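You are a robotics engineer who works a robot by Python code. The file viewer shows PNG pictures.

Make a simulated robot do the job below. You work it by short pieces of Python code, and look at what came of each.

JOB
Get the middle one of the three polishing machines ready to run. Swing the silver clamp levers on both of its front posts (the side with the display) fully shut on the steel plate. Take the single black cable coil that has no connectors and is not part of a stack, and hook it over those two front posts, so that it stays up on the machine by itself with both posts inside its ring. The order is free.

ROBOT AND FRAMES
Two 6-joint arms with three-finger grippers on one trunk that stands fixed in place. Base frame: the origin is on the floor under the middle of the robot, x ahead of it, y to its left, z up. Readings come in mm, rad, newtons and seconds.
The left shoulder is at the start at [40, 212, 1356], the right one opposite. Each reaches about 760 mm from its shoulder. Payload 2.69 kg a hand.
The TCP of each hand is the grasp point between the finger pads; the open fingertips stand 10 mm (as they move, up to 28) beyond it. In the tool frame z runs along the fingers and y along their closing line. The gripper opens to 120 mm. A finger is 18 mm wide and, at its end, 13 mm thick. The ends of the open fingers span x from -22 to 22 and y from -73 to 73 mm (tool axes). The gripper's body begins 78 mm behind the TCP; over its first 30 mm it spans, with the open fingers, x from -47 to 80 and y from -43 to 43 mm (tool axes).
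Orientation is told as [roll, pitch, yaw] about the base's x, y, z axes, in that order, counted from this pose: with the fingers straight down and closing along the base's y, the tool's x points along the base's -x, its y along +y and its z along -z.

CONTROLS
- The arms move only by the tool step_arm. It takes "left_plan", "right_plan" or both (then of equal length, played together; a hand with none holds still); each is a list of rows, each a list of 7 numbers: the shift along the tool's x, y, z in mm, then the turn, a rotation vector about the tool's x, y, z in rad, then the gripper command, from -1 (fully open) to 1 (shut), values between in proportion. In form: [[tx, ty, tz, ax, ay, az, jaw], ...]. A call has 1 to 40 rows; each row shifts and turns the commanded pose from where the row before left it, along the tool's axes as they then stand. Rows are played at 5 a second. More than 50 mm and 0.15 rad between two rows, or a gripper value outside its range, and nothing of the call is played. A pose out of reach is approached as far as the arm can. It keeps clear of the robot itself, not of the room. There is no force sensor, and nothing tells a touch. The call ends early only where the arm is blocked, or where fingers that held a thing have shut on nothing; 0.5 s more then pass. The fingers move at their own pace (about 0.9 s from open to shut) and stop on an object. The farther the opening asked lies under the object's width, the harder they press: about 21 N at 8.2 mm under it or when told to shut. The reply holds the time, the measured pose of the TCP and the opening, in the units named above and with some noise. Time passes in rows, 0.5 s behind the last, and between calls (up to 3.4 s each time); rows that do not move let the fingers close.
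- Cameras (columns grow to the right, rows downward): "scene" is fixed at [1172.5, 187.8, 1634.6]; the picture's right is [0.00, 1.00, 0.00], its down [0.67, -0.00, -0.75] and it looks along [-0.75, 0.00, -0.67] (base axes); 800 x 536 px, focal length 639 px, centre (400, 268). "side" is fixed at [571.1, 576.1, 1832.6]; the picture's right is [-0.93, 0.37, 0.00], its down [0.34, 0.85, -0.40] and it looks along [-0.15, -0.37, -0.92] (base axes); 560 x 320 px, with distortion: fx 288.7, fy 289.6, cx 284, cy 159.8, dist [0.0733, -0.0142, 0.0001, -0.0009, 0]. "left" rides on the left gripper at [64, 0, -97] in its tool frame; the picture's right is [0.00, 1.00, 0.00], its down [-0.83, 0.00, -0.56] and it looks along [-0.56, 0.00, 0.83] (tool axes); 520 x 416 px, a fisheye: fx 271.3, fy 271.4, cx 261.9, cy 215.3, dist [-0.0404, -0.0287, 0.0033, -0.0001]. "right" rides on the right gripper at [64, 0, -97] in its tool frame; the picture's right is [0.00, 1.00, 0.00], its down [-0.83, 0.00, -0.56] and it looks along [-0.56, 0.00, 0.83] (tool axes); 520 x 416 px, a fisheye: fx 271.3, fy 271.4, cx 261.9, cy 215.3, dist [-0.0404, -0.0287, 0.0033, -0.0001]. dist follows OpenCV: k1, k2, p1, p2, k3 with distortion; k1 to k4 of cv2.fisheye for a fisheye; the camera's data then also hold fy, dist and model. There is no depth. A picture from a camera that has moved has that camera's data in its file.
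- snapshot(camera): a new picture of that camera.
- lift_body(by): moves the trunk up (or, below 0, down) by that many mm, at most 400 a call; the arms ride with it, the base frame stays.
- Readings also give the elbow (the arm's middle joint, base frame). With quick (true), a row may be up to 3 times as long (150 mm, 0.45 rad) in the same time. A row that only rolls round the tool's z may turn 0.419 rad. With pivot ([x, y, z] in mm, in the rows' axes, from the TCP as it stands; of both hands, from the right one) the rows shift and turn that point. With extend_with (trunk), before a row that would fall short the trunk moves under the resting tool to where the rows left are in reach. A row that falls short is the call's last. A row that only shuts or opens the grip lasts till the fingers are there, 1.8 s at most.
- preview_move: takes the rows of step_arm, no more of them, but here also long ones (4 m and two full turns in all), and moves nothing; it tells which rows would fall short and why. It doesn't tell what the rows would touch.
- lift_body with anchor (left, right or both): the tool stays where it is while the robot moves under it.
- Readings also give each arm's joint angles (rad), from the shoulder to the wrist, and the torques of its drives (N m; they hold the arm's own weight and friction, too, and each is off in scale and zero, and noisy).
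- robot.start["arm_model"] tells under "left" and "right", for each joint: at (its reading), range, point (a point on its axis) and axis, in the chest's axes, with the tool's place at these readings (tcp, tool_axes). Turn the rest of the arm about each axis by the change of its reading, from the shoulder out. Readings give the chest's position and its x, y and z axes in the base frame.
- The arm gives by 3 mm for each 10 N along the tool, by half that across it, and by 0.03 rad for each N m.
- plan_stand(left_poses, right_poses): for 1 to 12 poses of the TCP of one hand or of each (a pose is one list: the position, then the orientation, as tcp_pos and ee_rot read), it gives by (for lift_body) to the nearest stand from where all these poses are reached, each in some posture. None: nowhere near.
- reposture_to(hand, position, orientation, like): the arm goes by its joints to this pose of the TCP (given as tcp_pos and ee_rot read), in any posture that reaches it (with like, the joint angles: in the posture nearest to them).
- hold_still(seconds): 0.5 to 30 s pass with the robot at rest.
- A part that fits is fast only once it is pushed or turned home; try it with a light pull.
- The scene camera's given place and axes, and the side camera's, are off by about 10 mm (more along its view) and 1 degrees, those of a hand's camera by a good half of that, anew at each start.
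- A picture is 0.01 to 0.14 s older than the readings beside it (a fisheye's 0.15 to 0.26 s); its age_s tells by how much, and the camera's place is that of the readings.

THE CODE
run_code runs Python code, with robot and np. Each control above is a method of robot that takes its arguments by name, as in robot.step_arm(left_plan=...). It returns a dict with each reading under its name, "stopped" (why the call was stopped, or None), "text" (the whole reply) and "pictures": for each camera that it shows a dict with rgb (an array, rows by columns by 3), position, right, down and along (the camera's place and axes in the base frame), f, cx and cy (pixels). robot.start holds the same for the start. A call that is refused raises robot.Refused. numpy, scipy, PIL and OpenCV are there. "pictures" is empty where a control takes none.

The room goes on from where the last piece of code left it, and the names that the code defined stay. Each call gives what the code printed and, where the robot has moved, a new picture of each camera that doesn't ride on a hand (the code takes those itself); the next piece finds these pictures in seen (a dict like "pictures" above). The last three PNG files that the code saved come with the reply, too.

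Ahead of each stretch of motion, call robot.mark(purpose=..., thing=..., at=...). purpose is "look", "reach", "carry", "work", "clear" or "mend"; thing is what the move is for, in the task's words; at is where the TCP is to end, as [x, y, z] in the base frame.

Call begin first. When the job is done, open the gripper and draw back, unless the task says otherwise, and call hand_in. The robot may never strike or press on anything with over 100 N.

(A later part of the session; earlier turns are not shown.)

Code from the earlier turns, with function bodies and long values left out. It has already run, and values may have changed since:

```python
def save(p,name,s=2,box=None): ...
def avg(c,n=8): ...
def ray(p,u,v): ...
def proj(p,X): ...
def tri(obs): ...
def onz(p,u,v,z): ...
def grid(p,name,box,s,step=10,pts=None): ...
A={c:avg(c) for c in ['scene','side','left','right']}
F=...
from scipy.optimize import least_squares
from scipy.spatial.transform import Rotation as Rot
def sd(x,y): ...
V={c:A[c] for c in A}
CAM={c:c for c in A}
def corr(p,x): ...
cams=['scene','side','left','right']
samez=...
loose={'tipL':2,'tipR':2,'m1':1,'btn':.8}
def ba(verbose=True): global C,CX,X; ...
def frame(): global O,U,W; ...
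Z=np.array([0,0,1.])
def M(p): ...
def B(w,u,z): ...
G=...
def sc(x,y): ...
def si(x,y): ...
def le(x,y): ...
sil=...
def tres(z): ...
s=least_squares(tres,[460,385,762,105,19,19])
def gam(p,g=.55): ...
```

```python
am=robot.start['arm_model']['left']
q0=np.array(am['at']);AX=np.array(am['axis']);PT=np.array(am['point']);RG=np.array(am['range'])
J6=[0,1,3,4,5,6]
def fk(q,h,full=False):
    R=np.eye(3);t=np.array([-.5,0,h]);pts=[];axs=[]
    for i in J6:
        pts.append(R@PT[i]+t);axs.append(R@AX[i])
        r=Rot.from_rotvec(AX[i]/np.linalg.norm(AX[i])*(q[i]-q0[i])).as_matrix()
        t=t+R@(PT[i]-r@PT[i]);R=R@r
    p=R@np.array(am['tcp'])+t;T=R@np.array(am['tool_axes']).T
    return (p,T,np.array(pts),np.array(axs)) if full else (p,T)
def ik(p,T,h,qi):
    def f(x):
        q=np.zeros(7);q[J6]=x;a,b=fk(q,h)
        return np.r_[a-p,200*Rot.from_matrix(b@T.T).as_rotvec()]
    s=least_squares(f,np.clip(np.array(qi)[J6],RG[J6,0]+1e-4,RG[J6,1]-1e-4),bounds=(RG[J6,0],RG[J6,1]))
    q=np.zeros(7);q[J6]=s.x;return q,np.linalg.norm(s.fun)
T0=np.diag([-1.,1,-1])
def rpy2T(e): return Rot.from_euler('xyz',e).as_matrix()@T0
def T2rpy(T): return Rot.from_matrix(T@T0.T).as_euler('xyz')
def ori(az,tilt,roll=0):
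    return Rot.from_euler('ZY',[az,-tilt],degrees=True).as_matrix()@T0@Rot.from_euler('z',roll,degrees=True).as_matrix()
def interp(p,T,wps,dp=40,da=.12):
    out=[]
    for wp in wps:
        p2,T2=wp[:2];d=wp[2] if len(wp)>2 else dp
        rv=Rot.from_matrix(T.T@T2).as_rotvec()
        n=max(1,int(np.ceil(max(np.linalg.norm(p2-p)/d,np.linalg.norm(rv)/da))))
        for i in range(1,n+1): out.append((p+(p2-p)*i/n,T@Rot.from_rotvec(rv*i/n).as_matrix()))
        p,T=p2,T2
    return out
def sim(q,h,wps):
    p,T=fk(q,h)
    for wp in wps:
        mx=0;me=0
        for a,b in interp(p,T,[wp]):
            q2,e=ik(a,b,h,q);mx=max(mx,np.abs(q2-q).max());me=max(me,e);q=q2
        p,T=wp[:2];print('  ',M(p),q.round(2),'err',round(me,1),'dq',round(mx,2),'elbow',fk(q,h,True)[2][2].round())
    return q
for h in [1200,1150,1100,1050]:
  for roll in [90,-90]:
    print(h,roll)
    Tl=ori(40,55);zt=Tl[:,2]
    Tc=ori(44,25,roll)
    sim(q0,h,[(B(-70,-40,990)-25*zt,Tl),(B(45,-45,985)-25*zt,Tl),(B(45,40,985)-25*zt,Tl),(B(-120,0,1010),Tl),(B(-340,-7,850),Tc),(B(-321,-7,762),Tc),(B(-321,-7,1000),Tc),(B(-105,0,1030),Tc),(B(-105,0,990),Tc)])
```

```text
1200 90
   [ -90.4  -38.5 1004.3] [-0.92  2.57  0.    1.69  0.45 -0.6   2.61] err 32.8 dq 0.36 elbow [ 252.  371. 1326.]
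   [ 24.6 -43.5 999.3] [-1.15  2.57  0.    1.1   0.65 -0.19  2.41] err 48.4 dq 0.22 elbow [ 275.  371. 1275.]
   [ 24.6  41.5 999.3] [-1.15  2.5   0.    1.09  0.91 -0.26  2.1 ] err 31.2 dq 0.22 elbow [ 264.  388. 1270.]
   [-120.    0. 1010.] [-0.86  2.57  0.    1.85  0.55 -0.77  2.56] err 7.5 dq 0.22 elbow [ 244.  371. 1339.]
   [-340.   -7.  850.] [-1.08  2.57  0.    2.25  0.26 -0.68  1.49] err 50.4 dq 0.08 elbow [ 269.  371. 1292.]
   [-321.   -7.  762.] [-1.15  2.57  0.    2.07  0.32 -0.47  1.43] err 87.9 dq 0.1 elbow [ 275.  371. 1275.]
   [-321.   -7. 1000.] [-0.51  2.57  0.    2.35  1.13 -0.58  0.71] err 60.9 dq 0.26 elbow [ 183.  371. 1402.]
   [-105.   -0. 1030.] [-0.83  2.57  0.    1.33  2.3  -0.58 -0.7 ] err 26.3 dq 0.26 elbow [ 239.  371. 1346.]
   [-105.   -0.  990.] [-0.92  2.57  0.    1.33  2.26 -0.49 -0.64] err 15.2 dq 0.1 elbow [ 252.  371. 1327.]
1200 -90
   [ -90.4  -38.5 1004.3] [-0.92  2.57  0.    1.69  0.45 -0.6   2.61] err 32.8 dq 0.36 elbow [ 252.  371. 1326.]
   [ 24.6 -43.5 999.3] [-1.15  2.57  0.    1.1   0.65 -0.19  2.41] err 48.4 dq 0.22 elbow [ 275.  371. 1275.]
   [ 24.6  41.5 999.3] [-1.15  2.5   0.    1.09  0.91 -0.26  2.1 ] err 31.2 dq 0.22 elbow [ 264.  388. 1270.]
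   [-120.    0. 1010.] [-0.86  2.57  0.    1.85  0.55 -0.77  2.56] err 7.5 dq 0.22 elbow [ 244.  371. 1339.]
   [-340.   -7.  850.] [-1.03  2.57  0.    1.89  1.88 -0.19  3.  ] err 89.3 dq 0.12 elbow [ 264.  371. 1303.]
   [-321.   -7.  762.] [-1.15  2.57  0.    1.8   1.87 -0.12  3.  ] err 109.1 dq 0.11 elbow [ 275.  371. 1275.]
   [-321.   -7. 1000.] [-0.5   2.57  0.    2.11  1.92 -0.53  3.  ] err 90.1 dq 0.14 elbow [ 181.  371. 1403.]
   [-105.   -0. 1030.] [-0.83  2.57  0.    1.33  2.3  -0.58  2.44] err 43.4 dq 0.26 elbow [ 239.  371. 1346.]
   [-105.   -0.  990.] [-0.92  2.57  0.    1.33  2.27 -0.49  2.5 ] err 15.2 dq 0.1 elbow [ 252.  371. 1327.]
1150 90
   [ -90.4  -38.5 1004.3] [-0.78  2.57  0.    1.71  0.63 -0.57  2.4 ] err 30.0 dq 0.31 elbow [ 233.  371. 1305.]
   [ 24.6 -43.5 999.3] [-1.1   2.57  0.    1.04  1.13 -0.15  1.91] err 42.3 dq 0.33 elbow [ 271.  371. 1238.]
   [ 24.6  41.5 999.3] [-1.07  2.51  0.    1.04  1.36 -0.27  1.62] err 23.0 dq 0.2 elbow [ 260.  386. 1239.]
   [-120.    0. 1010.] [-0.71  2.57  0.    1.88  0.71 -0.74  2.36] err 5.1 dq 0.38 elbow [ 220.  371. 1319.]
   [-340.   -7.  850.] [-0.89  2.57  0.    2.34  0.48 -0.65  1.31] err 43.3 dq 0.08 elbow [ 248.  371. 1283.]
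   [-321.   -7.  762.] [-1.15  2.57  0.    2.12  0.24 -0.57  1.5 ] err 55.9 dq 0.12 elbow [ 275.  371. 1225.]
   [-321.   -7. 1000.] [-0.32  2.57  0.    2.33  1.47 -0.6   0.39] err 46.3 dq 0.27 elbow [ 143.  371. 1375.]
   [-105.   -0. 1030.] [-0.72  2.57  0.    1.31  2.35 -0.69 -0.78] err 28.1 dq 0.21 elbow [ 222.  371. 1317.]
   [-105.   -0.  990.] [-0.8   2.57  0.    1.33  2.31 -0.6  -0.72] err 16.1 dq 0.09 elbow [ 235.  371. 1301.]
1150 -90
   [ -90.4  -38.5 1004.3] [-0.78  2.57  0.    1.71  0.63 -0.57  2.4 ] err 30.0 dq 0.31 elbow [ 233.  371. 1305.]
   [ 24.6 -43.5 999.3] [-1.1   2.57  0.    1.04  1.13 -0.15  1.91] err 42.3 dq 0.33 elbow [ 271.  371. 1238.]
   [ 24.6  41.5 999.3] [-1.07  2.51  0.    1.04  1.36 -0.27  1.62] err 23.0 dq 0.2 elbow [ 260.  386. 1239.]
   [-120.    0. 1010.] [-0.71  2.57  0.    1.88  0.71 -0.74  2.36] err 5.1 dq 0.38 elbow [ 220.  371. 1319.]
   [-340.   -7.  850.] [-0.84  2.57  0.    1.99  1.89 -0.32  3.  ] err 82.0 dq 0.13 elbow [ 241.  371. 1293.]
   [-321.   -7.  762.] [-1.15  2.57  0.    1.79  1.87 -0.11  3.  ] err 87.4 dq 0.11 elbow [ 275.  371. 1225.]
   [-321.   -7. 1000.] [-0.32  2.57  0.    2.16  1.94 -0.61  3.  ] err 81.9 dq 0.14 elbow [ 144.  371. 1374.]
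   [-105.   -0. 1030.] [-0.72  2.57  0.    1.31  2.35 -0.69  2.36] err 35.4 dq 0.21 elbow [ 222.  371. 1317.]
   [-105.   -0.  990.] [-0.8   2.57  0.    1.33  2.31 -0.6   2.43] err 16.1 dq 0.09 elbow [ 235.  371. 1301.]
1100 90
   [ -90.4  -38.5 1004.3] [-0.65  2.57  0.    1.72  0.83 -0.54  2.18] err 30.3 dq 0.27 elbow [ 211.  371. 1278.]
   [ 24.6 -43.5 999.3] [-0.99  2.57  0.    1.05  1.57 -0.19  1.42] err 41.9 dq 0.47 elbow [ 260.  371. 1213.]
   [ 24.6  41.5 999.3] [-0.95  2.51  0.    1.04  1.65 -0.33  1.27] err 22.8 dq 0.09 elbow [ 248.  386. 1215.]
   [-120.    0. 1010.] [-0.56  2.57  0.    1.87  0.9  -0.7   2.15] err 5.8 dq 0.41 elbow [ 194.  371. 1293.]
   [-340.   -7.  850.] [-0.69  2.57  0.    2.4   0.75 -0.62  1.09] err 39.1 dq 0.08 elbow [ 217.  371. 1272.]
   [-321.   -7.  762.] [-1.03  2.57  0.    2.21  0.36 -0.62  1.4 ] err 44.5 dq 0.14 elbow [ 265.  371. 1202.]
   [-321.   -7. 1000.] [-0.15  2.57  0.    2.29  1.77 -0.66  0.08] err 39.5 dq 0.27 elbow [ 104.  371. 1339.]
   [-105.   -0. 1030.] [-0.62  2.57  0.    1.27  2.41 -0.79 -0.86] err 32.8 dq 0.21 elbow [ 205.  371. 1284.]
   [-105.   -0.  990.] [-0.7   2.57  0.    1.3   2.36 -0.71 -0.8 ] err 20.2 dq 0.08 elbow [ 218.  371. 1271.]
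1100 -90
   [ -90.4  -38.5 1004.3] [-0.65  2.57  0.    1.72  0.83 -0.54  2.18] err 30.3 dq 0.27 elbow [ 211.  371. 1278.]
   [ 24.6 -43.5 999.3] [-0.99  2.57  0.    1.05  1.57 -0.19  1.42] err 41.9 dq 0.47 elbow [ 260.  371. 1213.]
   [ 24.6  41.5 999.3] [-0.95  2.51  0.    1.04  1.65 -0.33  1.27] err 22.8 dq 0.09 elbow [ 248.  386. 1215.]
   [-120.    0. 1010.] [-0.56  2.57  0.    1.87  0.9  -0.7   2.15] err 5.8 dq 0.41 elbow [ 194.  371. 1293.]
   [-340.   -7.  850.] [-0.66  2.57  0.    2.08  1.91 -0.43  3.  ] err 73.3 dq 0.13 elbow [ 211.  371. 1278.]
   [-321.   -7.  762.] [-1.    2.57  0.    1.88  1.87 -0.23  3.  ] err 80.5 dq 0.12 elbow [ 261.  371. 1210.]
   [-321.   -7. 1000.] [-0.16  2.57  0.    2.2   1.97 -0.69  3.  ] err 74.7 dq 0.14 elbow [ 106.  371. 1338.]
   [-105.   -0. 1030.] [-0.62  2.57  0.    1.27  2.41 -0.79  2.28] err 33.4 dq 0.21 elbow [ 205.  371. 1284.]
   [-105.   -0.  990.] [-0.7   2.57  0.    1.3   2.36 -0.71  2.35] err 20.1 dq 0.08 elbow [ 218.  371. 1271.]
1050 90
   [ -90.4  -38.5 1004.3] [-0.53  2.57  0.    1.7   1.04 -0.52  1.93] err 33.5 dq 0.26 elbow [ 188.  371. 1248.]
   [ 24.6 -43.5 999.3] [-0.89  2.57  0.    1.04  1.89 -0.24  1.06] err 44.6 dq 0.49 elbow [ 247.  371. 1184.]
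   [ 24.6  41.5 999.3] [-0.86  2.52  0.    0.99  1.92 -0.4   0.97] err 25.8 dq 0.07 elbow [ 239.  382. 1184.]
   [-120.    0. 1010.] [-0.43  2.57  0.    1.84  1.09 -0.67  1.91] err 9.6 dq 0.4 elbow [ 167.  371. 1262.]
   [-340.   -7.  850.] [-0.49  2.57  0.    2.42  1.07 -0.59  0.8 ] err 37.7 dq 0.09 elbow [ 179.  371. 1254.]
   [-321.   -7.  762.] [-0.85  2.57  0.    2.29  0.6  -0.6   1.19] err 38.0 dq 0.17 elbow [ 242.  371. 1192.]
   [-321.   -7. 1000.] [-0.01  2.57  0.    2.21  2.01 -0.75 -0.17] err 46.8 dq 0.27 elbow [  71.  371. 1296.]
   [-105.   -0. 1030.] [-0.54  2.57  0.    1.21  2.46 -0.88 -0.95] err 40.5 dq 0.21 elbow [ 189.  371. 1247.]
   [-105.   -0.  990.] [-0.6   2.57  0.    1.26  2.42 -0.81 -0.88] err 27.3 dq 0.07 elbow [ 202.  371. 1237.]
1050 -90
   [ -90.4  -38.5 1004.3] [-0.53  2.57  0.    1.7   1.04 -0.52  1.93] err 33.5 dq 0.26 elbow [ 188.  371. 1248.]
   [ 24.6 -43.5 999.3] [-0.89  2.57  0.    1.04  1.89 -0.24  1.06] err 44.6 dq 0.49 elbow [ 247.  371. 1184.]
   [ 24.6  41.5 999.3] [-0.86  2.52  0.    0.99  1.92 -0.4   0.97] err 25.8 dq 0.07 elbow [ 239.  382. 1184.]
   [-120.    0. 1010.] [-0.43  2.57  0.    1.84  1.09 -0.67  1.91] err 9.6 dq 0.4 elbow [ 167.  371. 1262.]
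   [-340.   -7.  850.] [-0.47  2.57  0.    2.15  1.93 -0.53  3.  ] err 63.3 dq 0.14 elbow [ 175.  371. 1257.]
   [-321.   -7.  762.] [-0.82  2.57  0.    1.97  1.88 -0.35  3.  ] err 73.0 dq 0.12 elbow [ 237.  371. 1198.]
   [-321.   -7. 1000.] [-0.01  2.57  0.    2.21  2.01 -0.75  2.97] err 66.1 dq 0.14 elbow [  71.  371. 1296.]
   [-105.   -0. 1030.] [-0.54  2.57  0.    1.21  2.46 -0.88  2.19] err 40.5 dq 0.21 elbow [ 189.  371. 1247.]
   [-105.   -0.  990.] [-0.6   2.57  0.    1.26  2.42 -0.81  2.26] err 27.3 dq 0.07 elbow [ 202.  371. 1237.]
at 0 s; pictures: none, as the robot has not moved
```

```python
for h in [1250,1200,1150]:
    Tl=ori(38,58);zt=Tl[:,2]
    qs,e=ik(B(-90,-40,1010)-25*zt,Tl,h,[.5,.5,0,1.5,.5,-.8,0]);print(h,qs.round(2),round(e,1))
    q=sim(qs,h,[(B(-50,-40,985)-25*zt,Tl),(B(55,-45,985)-25*zt,Tl),(B(55,40,985)-25*zt,Tl),(B(-120,0,1010),Tl)])
    for roll,tilt in [(90,10),(-90,10),(-90,45),(-90,80)]:
        print(' coil',roll,tilt)
        Tc=ori(44,tilt,roll)
        sim(q,h,[(B(-321,-7,762)-80*Tc[:,2],Tc),(B(-321,-7,762),Tc),(B(-290,-7,1030),Tc),(B(-105,0,1030),Tc),(B(-105,0,990),Tc)])
```

```text
5 -0.18 -1.16  0.6 ] err 0.0 dq 0.13 elbow [ 206.  326. 1036.]
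   [ 33.9 -42.7 998.2] [ 1.08  0.41  0.    0.42 -0.27 -0.6   0.54] err 0.0 dq 0.52 elbow [ 290.  328. 1149.]
   [ 33.9  42.3 998.2] [ 0.81  0.6   0.    0.83  0.07 -0.76  0.39] err 0.0 dq 0.21 elbow [ 234.  377. 1103.]
   [-120.    0. 1010.] [ 0.36  0.51  0.    1.8  -0.1  -1.34  0.67] err 0.0 dq 0.28 elbow [ 155.  355. 1020.]
 coil 90 10
   [-334.9   -6.9  840.8] [ 0.17  0.26  0.    1.87  0.14 -1.91 -0.77] err 0.0 dq 0.12 elbow [115. 286. 976.]
   [-321.   -7.  762.] [ 0.15  0.23  0.    1.56  0.11 -1.59 -0.82] err 0.0 dq 0.12 elbow [111. 278. 972.]
   [-290.   -7. 1030.] [ 0.42  0.82  0.    2.09  0.97 -2.01 -0.39] err 53.2 dq 0.22 elbow [ 145.  427. 1079.]
   [-105.   -0. 1030.] [ 1.18  0.49  0.    0.76  0.13 -1.81 -1.21] err 49.5 dq 0.36 elbow [ 289.  350. 1178.]
   [-105.   -0.  990.] [ 1.11  0.49  0.    0.73  0.15 -1.72 -1.19] err 0.0 dq 0.09 elbow [ 284.  349. 1159.]
 coil -90 10
   [-334.9   -6.9  840.8] [ 0.17  0.26  0.    1.87  0.14 -1.91  2.37] err 0.0 dq 0.13 elbow [115. 286. 976.]
   [-321.   -7.  762.] [ 0.15  0.23  0.    1.56  0.11 -1.59  2.33] err 0.0 dq 0.12 elbow [111. 278. 972.]
   [-290.   -7. 1030.] [ 0.42  0.82  0.    2.09  0.97 -2.01  2.75] err 53.1 dq 0.22 elbow [ 145.  427. 1079.]
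   [-105.   -0. 1030.] [ 1.18  0.49  0.    0.76  0.13 -1.81  1.94] err 49.5 dq 0.36 elbow [ 289.  350. 1178.]
   [-105.   -0.  990.] [ 1.11  0.49  0.    0.73  0.15 -1.72  1.95] err 0.0 dq 0.09 elbow [ 284.  349. 1160.]
 coil -90 45
   [-377.6   -6.7  818.6] [-0.28 -0.22  0.    2.   -0.73 -1.11  2.33] err 0.0 dq 0.13 elbow [-14. 147. 968.]
   [-321.   -7.  762.] [-0.13 -0.03  0.    1.66 -0.65 -1.    2.54] err 0.0 dq 0.18 elbow [ 29. 203. 956.]
   [-290.   -7. 1030.] [ 0.32  0.07  0.    2.36 -0.5  -2.01  1.96] err 3.0 dq 0.16 elbow [157. 234. 981.]
   [-105.   -0. 1030.] [ 0.63  0.49  0.    1.61 -0.02 -1.62  2.17] err 0.0 dq 0.2 elbow [ 213.  351. 1057.]
   [-105.   -0.  990.] [ 0.55  0.47  0.    1.57 -0.04 -1.5   2.21] err 0.0 dq 0.11 elbow [ 199.  346. 1043.]
 coil -90 80
   [-399.8   -6.6  775.9] [-0.39 -0.29  0.    1.68 -1.54 -0.68  3.  ] err 57.0 dq 0.33 elbow [-41. 127. 980.]
   [-321.   -7.  762.] [-0.2  -0.11  0.    1.51 -1.37 -0.73  3.  ] err 54.4 dq 0.1 elbow [  8. 180. 959.]
   [-290.   -7. 1030.] [-0.12 -0.19  0.    2.28 -1.   -0.96  2.21] err 37.4 dq 0.23 elbow [ 31. 157. 961.]
   [-105.   -0. 1030.] [ 0.29  0.37  0.    1.71 -0.65 -1.    2.5 ] err 0.0 dq 0.17 elbow [143. 318. 996.]
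   [-105.   -0.  990.] [ 0.25  0.34  0.    1.59 -0.75 -0.89  2.62] err 0.0 dq 0.13 elbow [135. 309. 989.]
1200 [ 0.59  0.41  0.    1.76 -0.16 -1.5   0.53] 0.0
   [-71.1 -37.7 998.2] [ 0.64  0.43  0.    1.53 -0.14 -1.3   0.54] err 0.0 dq 0.12 elbow [ 220.  333. 1002.]
   [ 33.9 -42.7 998.2] [ 1.07  0.43  0.    0.66 -0.18 -0.81  0.44] err 0.0 dq 0.39 elbow [ 286.  333. 1096.]
   [ 33.9  42.3 998.2] [ 0.85  0.63  0.    0.96  0.1  -0.92  0.36] err 0.0 dq 0.13 elbow [ 236.  385. 1065.]
   [-120.    0. 1010.] [ 0.46  0.55  0.    1.87 -0.04 -1.5   0.62] err 0.0 dq 0.25 elbow [175. 364. 988.]
 coil 90 10
   [-334.9   -6.9  840.8] [ 0.2   0.34  0.    2.    0.27 -2.01 -0.71] err 14.9 dq 0.12 elbow [121. 309. 934.]
   [-321.   -7.  762.] [ 0.18  0.26  0.    1.73  0.14 -1.78 -0.79] err 0.0 dq 0.11 elbow [116. 288. 926.]
   [-290.   -7. 1030.] [ 0.51  0.95  0.    2.13  1.16 -2.01 -0.29] err 64.3 dq 0.22 elbow [ 146.  450. 1064.]
   [-105.   -0. 1030.] [ 1.31  0.49  0.    0.73  0.07 -1.9  -1.23] err 63.3 dq 0.53 elbow [ 297.  349. 1159.]
   [-105.   -0.  990.] [ 1.2   0.49  0.    0.76  0.12 -1.83 -1.21] err 0.0 dq 0.1 elbow [ 291.  350. 1133.]
 coil -90 10
   [-334.9   -6.9  840.8] [ 0.2   0.34  0.    2.    0.27 -2.01  2.43] err 20.9 dq 0.16 elbow [121. 309. 934.]
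   [-321.   -7.  762.] [ 0.18  0.26  0.    1.73  0.14 -1.78  2.35] err 0.0 dq 0.11 elbow [116. 288. 926.]
   [-290.   -7. 1030.] [ 0.51  0.95  0.    2.13  1.16 -2.01  2.85] err 64.2 dq 0.22 elbow [ 146.  450. 1064.]
   [-105.   -0. 1030.] [ 1.31  0.49  0.    0.73  0.07 -1.9   1.91] err 63.2 dq 0.53 elbow [ 297.  349. 1159.]
   [-105.   -0.  990.] [ 1.2   0.49  0.    0.76  0.12 -1.83  1.93] err 0.0 dq 0.1 elbow [ 291.  350. 1133.]
 coil -90 45
   [-377.6   -6.7  818.6] [-0.26 -0.28  0.    2.19 -0.72 -1.25  2.17] err 0.0 dq 0.13 elbow [ -6. 132. 920.]
   [-321.   -7.  762.] [-0.14 -0.04  0.    1.87 -0.59 -1.17  2.4 ] err 0.0 dq 0.17 elbow [ 26. 202. 906.]
   [-290.   -7. 1030.] [ 0.44 -0.06  0.    2.39 -0.73 -2.01  1.75] err 21.3 dq 0.16 elbow [188. 193. 947.]
   [-105.   -0. 1030.] [ 0.74  0.51  0.    1.64 -0.01 -1.75  2.11] err 22.5 dq 0.28 elbow [ 233.  354. 1030.]
   [-105.   -0.  990.] [ 0.65  0.5   0.    1.62 -0.02 -1.64  2.16] err 0.0 dq 0.1 elbow [ 217.  352. 1012.]
 coil -90 80
   [-399.8   -6.6  775.9] [-0.44 -0.35  0.    1.81 -1.62 -0.65  3.  ] err 38.1 dq 0.34 elbow [-52. 110. 939.]
   [-321.   -7.  762.] [-0.24 -0.14  0.    1.64 -1.44 -0.74  3.  ] err 34.2 dq 0.11 elbow [ -3. 171. 912.]
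   [-290.   -7. 1030.] [-0.01 -0.22  0.    2.42 -0.92 -1.09  1.97] err 16.6 dq 0.23 elbow [ 64. 147. 914.]
   [-105.   -0. 1030.] [ 0.36  0.41  0.    1.82 -0.54 -1.13  2.37] err 0.0 dq 0.21 elbow [159. 329. 958.]
   [-105.   -0.  990.] [ 0.3   0.38  0.    1.73 -0.62 -1.02  2.47] err 0.0 dq 0.11 elbow [146. 321. 948.]
1150 [ 0.72  0.42  0.    1.78 -0.14 -1.63  0.46] 0.0
   [-71.1 -37.7 998.2] [ 0.74  0.44  0.    1.57 -0.11 -1.43  0.48] err 0.0 dq 0.11 elbow [238. 337. 973.]
   [ 33.9 -42.7 998.2] [ 1.13  0.44  0.    0.75 -0.15 -0.95  0.38] err 0.0 dq 0.36 elbow [ 291.  336. 1061.]
   [ 33.9  42.3 998.2] [ 0.93  0.65  0.    1.02  0.12 -1.05  0.31] err 0.0 dq 0.12 elbow [ 243.  389. 1034.]
   [-120.    0. 1010.] [ 0.59  0.57  0.    1.9  -0.   -1.64  0.56] err 0.0 dq 0.24 elbow [199. 370. 960.]
 coil 90 10
   [-334.9   -6.9  840.8] [ 0.21  0.55  0.    2.13  0.6  -2.01 -0.51] err 36.7 dq 0.1 elbow [117. 366. 912.]
   [-321.   -7.  762.] [ 0.23  0.3   0.    1.87  0.19 -1.97 -0.77] err 25.5 dq 0.19 elbow [131. 298. 884.]
   [-290.   -7. 1030.] [ 0.61  1.04  0.    2.15  1.31 -2.01 -0.23] err 76.3 dq 0.22 elbow [ 147.  465. 1046.]
   [-105.   -0. 1030.] [ 1.47  0.47  0.    0.62 -0.01 -1.93 -1.27] err 76.9 dq 0.95 elbow [ 302.  345. 1151.]
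   [-105.   -0.  990.] [ 1.33  0.48  0.    0.71  0.06 -1.91 -1.24] err 0.0 dq 0.13 elbow [ 298.  348. 1116.]
 coil -90 10
   [-334.9   -6.9  840.8] [ 0.21  0.55  0.    2.13  0.6  -2.01  2.63] err 49.1 dq 0.65 elbow [118. 366. 912.]
   [-321.   -7.  762.] [ 0.23  0.3   0.    1.87  0.19 -1.97  2.37] err 25.5 dq 0.19 elbow [131. 298. 884.]
   [-290.   -7. 1030.] [ 0.61  1.04  0.    2.15  1.31 -2.01  2.91] err 76.3 dq 0.22 elbow [ 147.  465. 1046.]
   [-105.   -0. 1030.] [ 1.47  0.47  0.    0.61 -0.01 -1.93  1.87] err 76.9 dq 0.95 elbow [ 302.  345. 1152.]
   [-105.   -0.  990.] [ 1.34  0.48  0.    0.71  0.06 -1.91  1.9 ] err 0.0 dq 0.14 elbow [ 298.  348. 1117.]
 coil -90 45
   [-377.6   -6.7  818.6] [-0.19 -0.34  0.    2.35 -0.74 -1.4   1.99] err 0.0 dq 0.13 elbow [ 13. 115. 873.]
   [-321.   -7.  762.] [-0.11 -0.04  0.    2.06 -0.56 -1.35  2.28] err 0.0 dq 0.17 elbow [ 34. 199. 856.]
   [-290.   -7. 1030.] [ 0.59 -0.19  0.    2.39 -0.96 -2.01  1.55] err 34.5 dq 0.16 elbow [223. 156. 926.]
   [-105.   -0. 1030.] [ 0.88  0.5   0.    1.64 -0.03 -1.86  2.04] err 40.0 dq 0.38 elbow [ 255.  353. 1008.]
   [-105.   -0.  990.] [ 0.77  0.51  0.    1.64 -0.01 -1.77  2.1 ] err 0.0 dq 0.11 elbow [237. 354. 985.]
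 coil -90 80
   [-399.8   -6.6  775.9] [-0.49 -0.4   0.    1.93 -1.69 -0.6   3.  ] err 21.1 dq 0.36 elbow [-62.  97. 898.]
   [-321.   -7.  762.] [-0.27 -0.18  0.    1.76 -1.5  -0.74  3.  ] err 14.6 dq 0.12 elbow [-11. 161. 865.]
   [-290.   -7. 1030.] [ 0.15 -0.26  0.    2.51 -0.88 -1.25  1.75] err 0.1 dq 0.24 elbow [110. 137. 874.]
   [-105.   -0. 1030.] [ 0.46  0.44  0.    1.89 -0.45 -1.26  2.25] err 0.0 dq 0.24 elbow [181. 338. 925.]
   [-105.   -0.  990.] [ 0.37  0.42  0.    1.84 -0.52 -1.16  2.34] err 0.0 dq 0.1 elbow [163. 331. 911.]
at 0 s; pictures: none, as the robot has not moved
```

```python
H=1236
Tl=ori(36,58)
p1=B(-170,-15,1065)
qs,e=ik(p1,Tl,H,[.5,.5,0,1.5,.5,-.8,0]);print(qs.round(2),e)
for t in np.linspace(0,1,9):
    p,T=fk(q0+(qs-q0)*t,H);print(M(p),T[:,2].round(2))
def show(r):
    global last
    last=r
    print('stopped',r['stopped'],'t',r['time_s'],'tcp',r['left_tcp_pos'],M(r['left_tcp_pos']),r['left_ee_rot'],'gap',r['left_finger_gap'])
    print('  q',r['left_joint angles'],'tau',r['left_joint torques'],'chest',r['chest position'])
robot.mark(purpose='reach',thing='clamp lever on the first front post',at=[float(v) for v in p1.round()])
show(robot.lift_body(by=-120))
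V['l1']=avg('left');CAM['l1']='left';C['l1']=corr(V['l1'],CX['left'])
grid(C['l1'],'a.png',(130,20,450,380),4,20,pts=list(X.values()))
```

```text
[ 0.44  0.46  0.    2.09 -0.1  -1.68  0.56] 4.1621551776106716e-13
[-278.   139.1 1083.7] [ 0.  0. -1.]
[-253.4  140.7 1057.4] [ 0.1   0.06 -0.99]
[-229.6  131.4 1035.4] [ 0.21  0.12 -0.97]
[-207.8  112.9 1020.3] [ 0.33  0.18 -0.93]
[-189.2   87.9 1013.5] [ 0.45  0.24 -0.86]
[-175.    59.8 1015.7] [ 0.55  0.3  -0.78]
[-166.5   31.5 1026.3] [ 0.62  0.36 -0.7 ]
[-164.6    5.9 1043.5] [ 0.67  0.43 -0.61]
[-170.  -15. 1065.] [ 0.69  0.5  -0.53]
stopped None t 2.0 tcp [308.0, 445.4, 1082.8] [-277.9  138.3 1082.8] [-0.002, -0.002, 0.0] gap 119.9
  q [-0.051, 1.908, 0.0, 1.874, 1.88, -1.422, 0.29] tau [6.55, 10.97, -0.03, -0.99, -0.06, 0.0, 0.06] chest [1.1, 0.8, 1235.8]
at 2 s; pictures: scene, side, a.png
```

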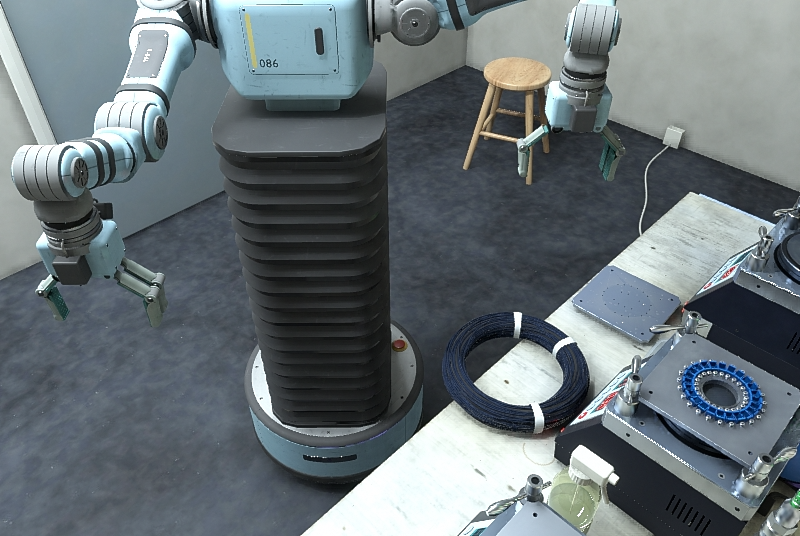

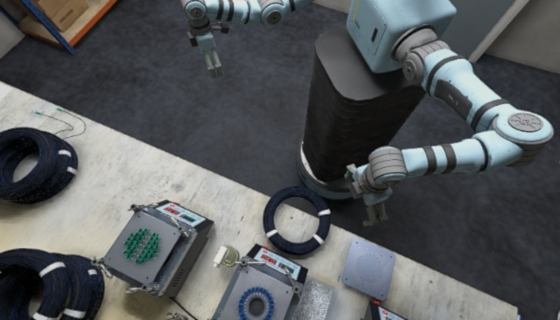

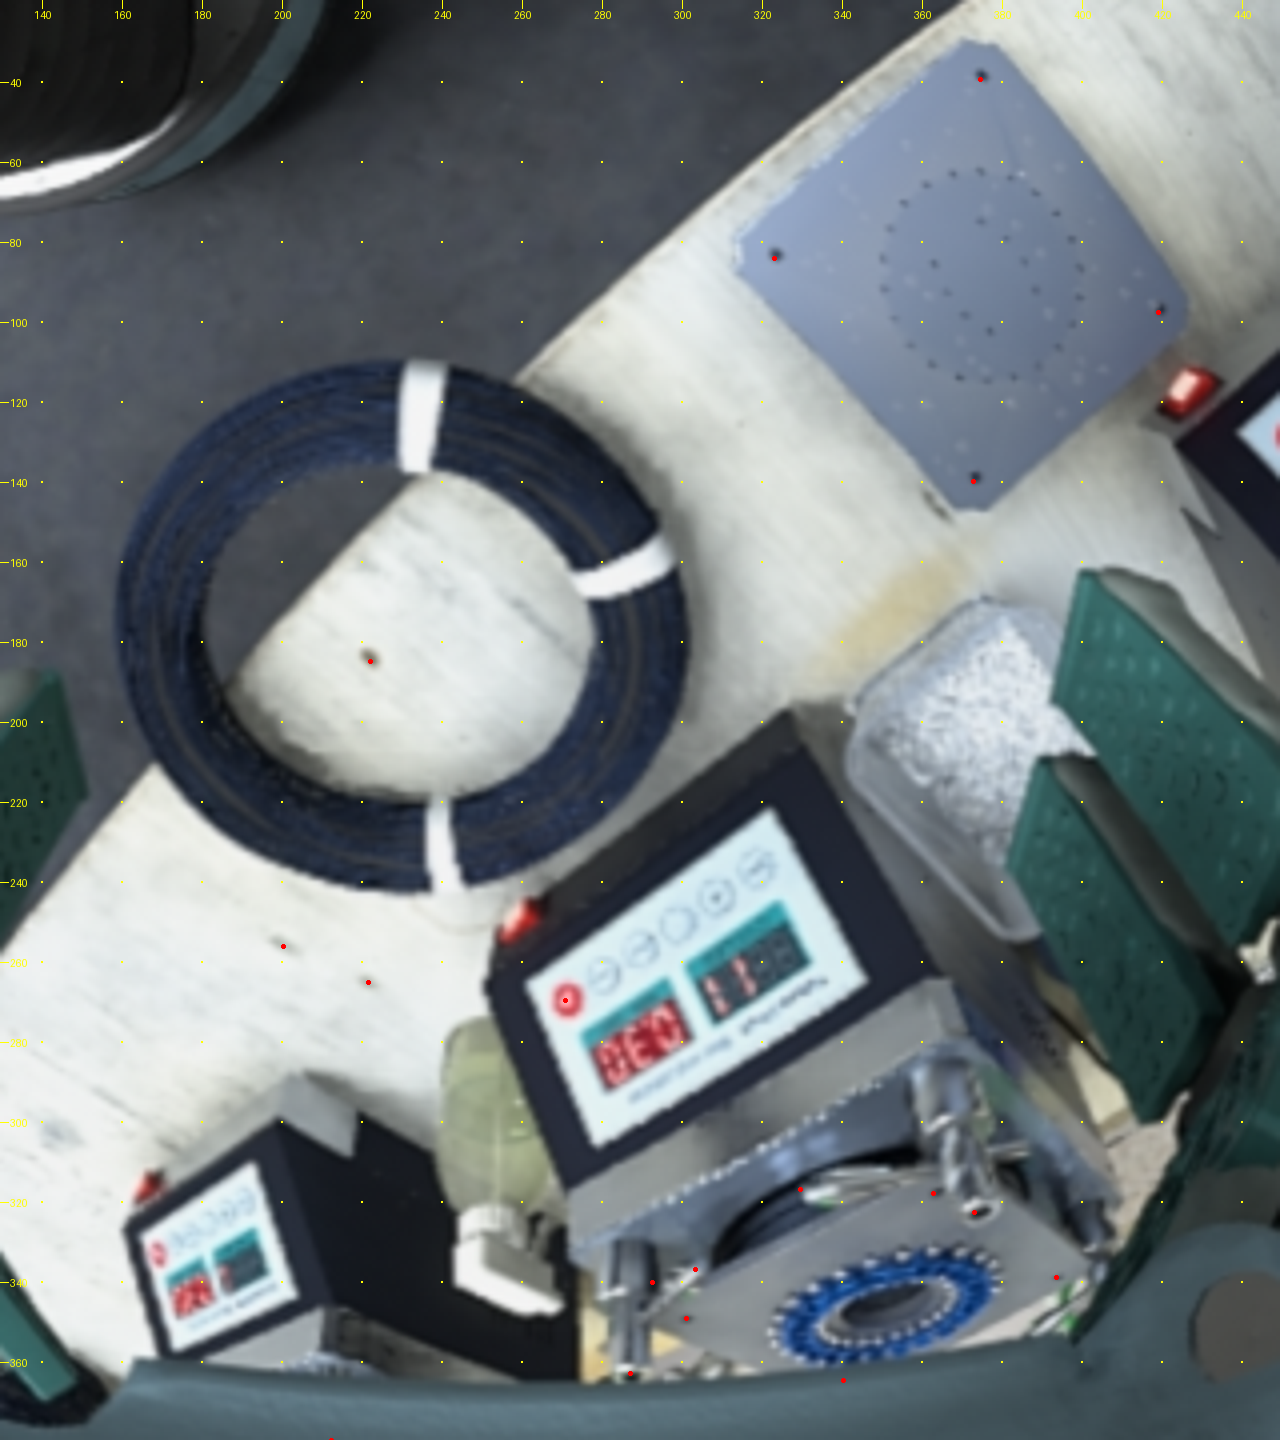

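```python
def gp(box,s): return lambda x,y:(box[0]+x/s-.5,box[1]+y/s-.5)
def blob(p,uv,r=3):
    g=p['rgb'].astype(float).mean(2);u,v=uv
    for _ in range(3):
        iu,iv=int(round(u)),int(round(v));a=g[iv-r:iv+r+1,iu-r:iu+r+1]
        w=np.clip(a.min()+.6*(np.median(a)-a.min())-a,0,None);yy,xx=np.mgrid[-r:r+1,-r:r+1]
        u,v=iu+(w*xx).sum()/w.sum(),iv+(w*yy).sum()/w.sum()
    return (u,v)
for k in ['p1','p2','p3','p4','spot','m2']: F[k]['l1']=blob(V['l1'],proj(C['l1'],X[k])[0])
g=gp((130,20),4);F['btn']['l1']=g(567,1000);F['postL']['l1']=g(979,1211)
p1=B(-165,-15,1055)
robot.mark(purpose='reach',thing='clamp lever on the first front post',at=[float(v) for v in p1.round()])
show(robot.reposture_to(hand='left',position=p1.tolist(),orientation=T2rpy(Tl).tolist(),like=qs.tolist()))
def look(n):
    V[n]=avg('left');CAM[n]='left';C[n]=corr(V[n],CX['left']);return C[n]
grid(look('l2'),'a.png',(0,0,520,416),3,20,pts=list(X.values()))
```

```text
Traceback (most recent call last):
  File "code12", line 14, in <module>
    show(robot.reposture_to(hand='left',position=p1.tolist(),orientation=T2rpy(Tl).tolist(),like=qs.tolist()))
         ~~~~~~~~~~~~~~~~~~^^^^^^^^^^^^^^^^^^^^^^^^^^^^^^^^^^^^^^^^^^^^^^^^^^^^^^^^^^^^^^^^^^^^^^^^^^^^^^^^^^
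Refused: it found no way there; nothing moved
at 2 s; pictures: scene, side
```

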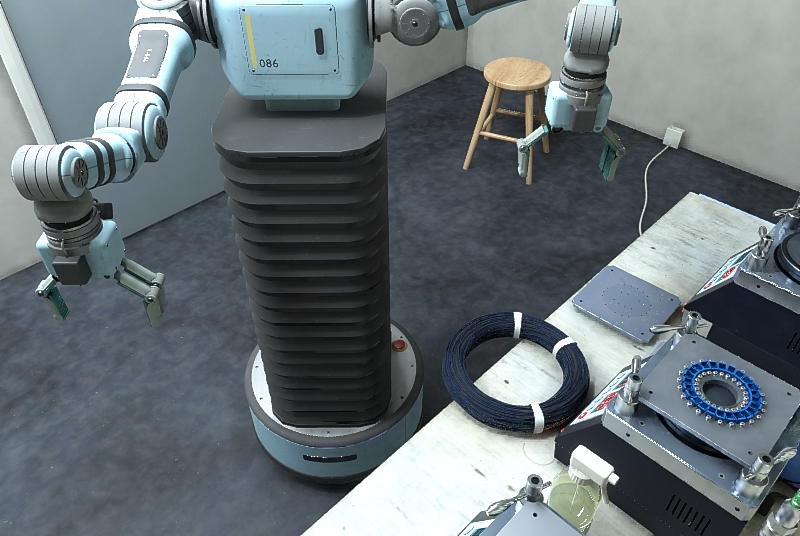

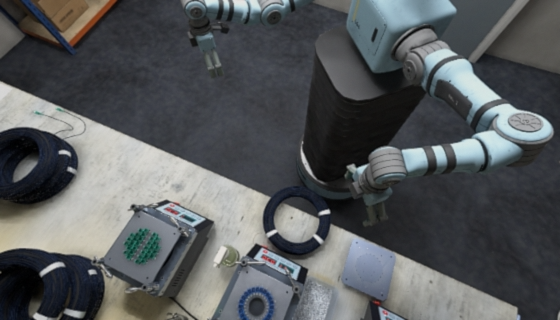

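```python
def pose(p,T): return [float(v) for v in np.r_[p,T2rpy(T)]]
qn=np.array(last['left_joint angles'])
for p,T in [(p1,Tl),(B(-140,-15,1020),Tl),(B(-130,-10,1005),ori(36,62))]:
    q,e=ik(p,T,H,qs);zs=[fk(qn+(q-qn)*t,H)[0][2] for t in np.linspace(0,1,21)]
    print(M(p),q.round(2),'sink',round(p[2]-min(zs),1),robot.plan_stand(left_poses=[pose(p,T)])['text'])
    pc,Tc_=np.array(last['left_tcp_pos']),rpy2T(last['left_ee_rot'])
    print(robot.preview_move(left_plan=[np.r_[Tc_.T@(p-pc),Rot.from_matrix(Tc_.T@T).as_rotvec(),-1].tolist()])['text'])
```

```text
[-165.  -15. 1055.] [ 0.42  0.47  0.    2.06 -0.1  -1.63  0.58] sink 45.2 by: 0.0
left hand would fall short: row 1 (row 1: joint 2 at its end (1 is at the shoulder); short by 17.0 mm and 0.105 rad; another posture of the arm reaches the last pose; with extend_with the robot looks for a place from which the rows are in reach)
[-140.  -15. 1020.] [ 0.39  0.48  0.    1.91 -0.1  -1.45  0.61] sink 23.1 by: 0.0
left hand would fall short: row 1 (row 1: joint 2 at its end (1 is at the shoulder); short by 19.0 mm and 0.105 rad; another posture of the arm reaches the last pose; with extend_with the robot looks for a place from which the rows are in reach)
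[-130.  -10. 1005.] [ 0.32  0.48  0.    1.86 -0.16 -1.3   0.67] sink 16.9 by: 0.0
left hand would fall short: row 1 (row 1: joint 2 at its end (1 is at the shoulder); short by 18.0 mm and 0.087 rad; another posture of the arm reaches the last pose; with extend_with the robot looks for a place from which the rows are in reach)
at 2 s; pictures: scene, side
```

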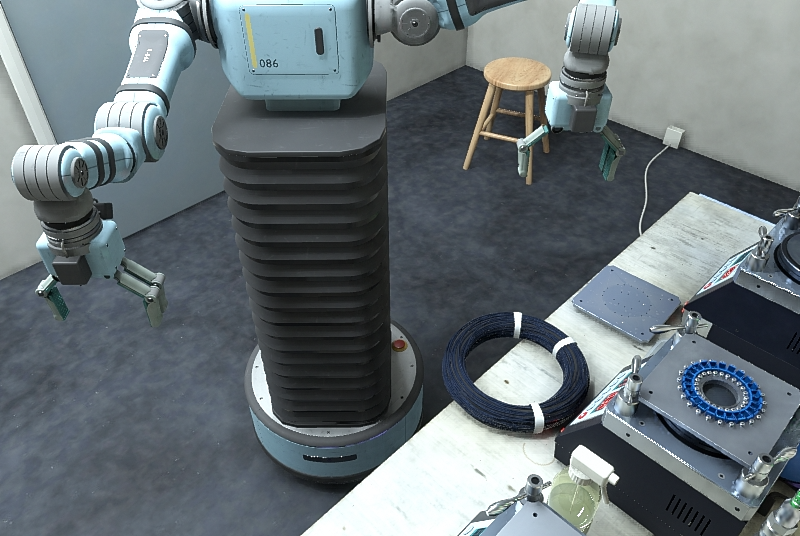

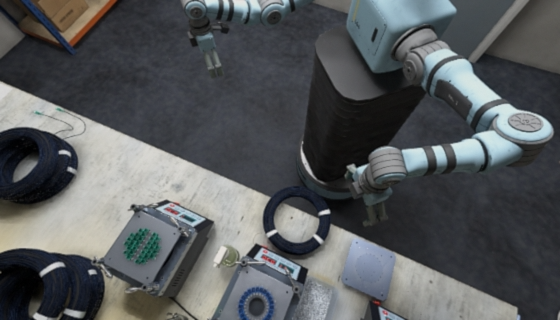

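```python
def look(n):
    V[n]=avg('left');CAM[n]='left';C[n]=corr(V[n],CX['left']);return C[n]
p1=B(-140,-15,1025);q,e=ik(p1,Tl,H,qs)
robot.mark(purpose='reach',thing='clamp lever on the first front post',at=[float(v) for v in p1.round()])
show(robot.reposture_to(hand='left',position=p1.tolist(),orientation=T2rpy(Tl).tolist(),like=q.tolist()))
grid(look('l2'),'a.png',(0,0,520,416),3,20,pts=list(X.values()))
```

```text
stopped None t 4.4 tcp [515.2, 433.2, 1025.4] [-138.1  -15.1 1025.4] [0.0, -1.012, 0.627] gap 119.9
  q [0.396, 0.483, 0.0, 1.918, -0.091, -1.473, 0.607] tau [10.47, 5.73, -0.45, 4.74, -0.81, 0.99, 0.05] chest [1.3, 0.8, 1236.2]
at 4 s; pictures: scene, side, a.png
```

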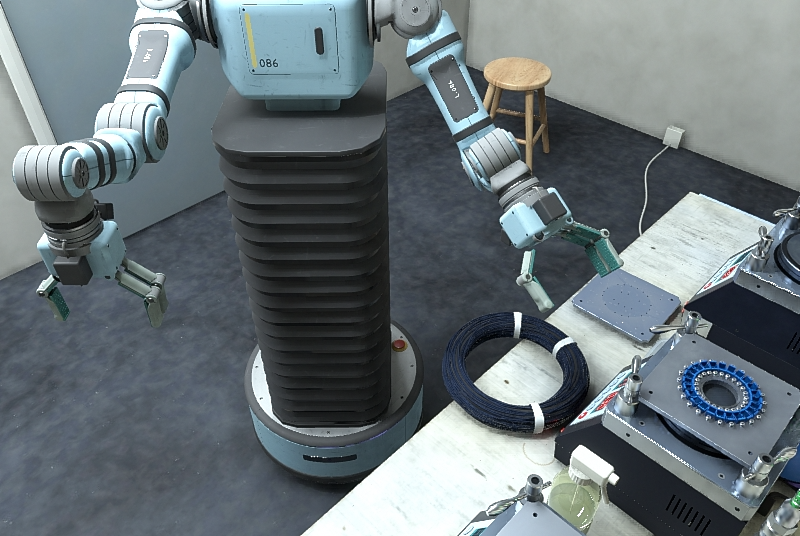

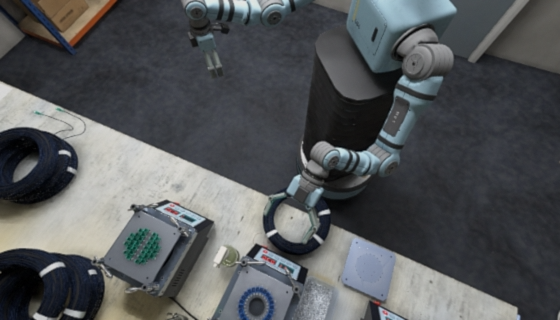

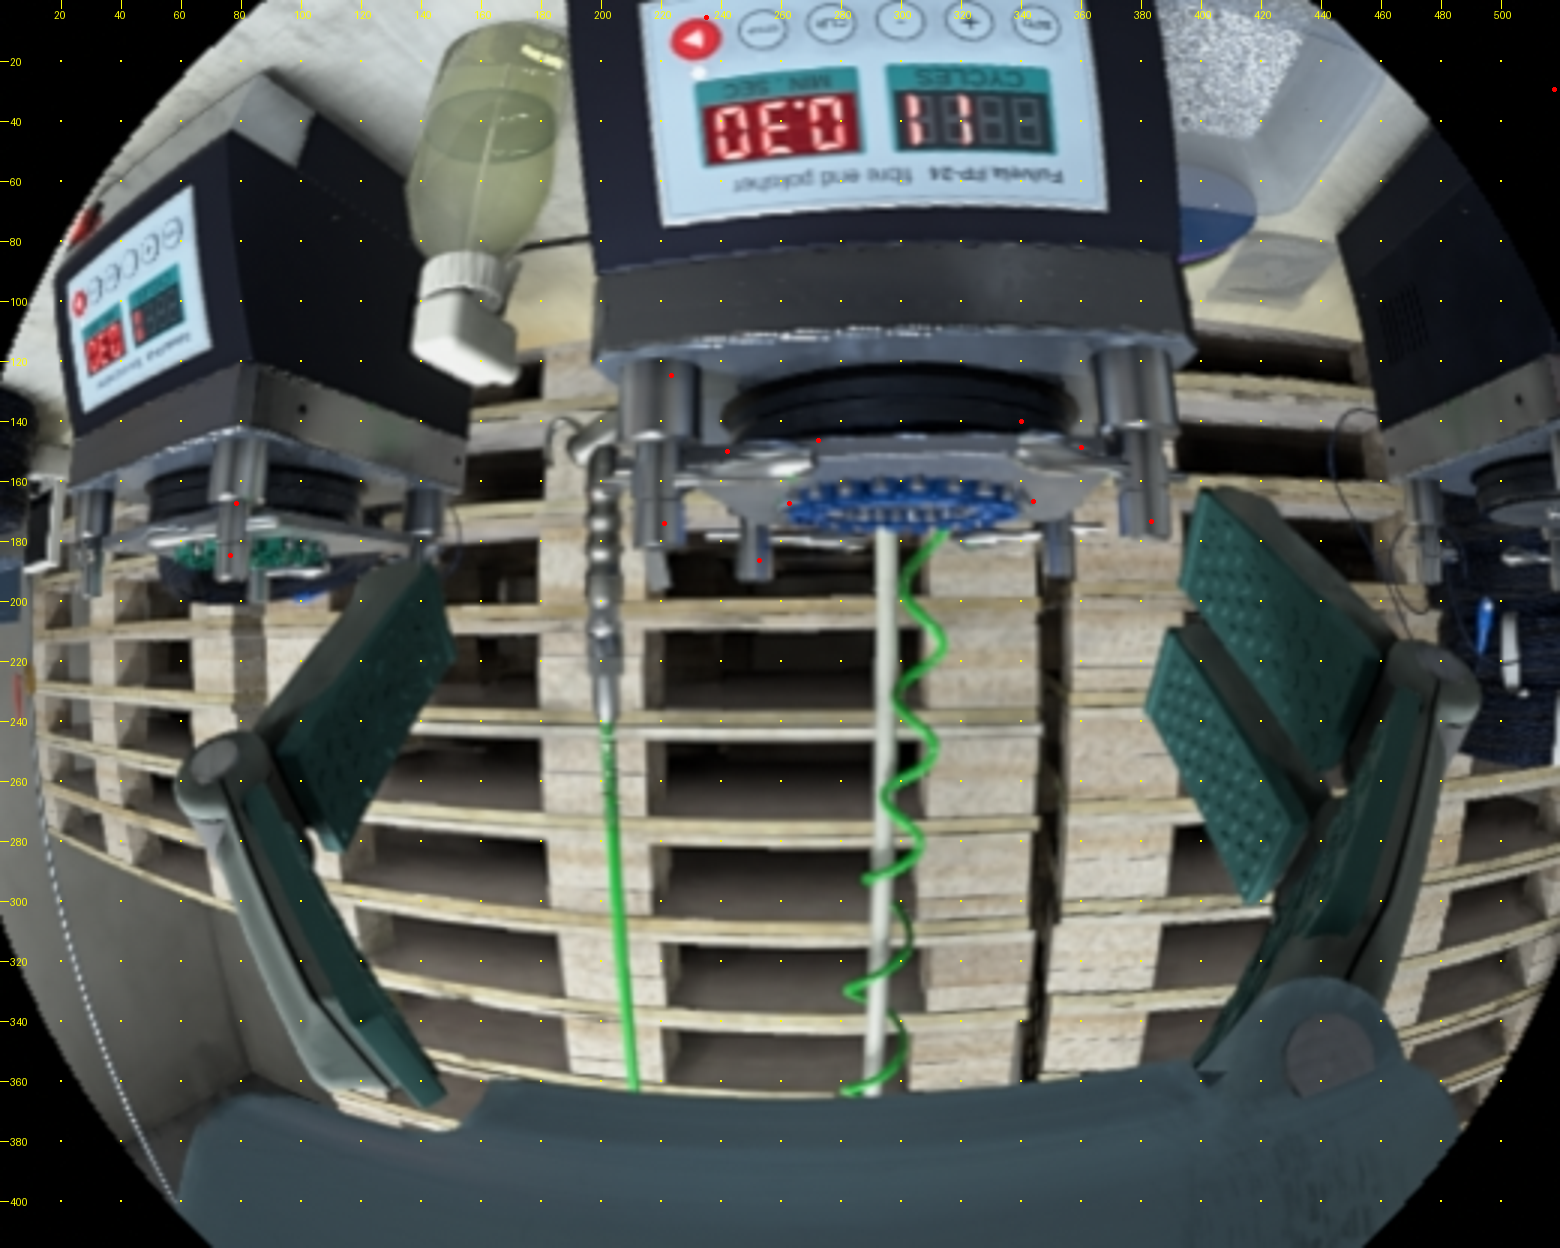

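```python
grid(gam(C['l2'],.8),'a.png',(190,105,310,200),12,10)
grid(gam(C['l2'],.8),'b.png',(290,105,410,200),12,10)
grid(C['l2'],'c.png',(10,80,170,210),8,10)
```

```text
at 4 s; pictures: a.png, b.png, c.png
```

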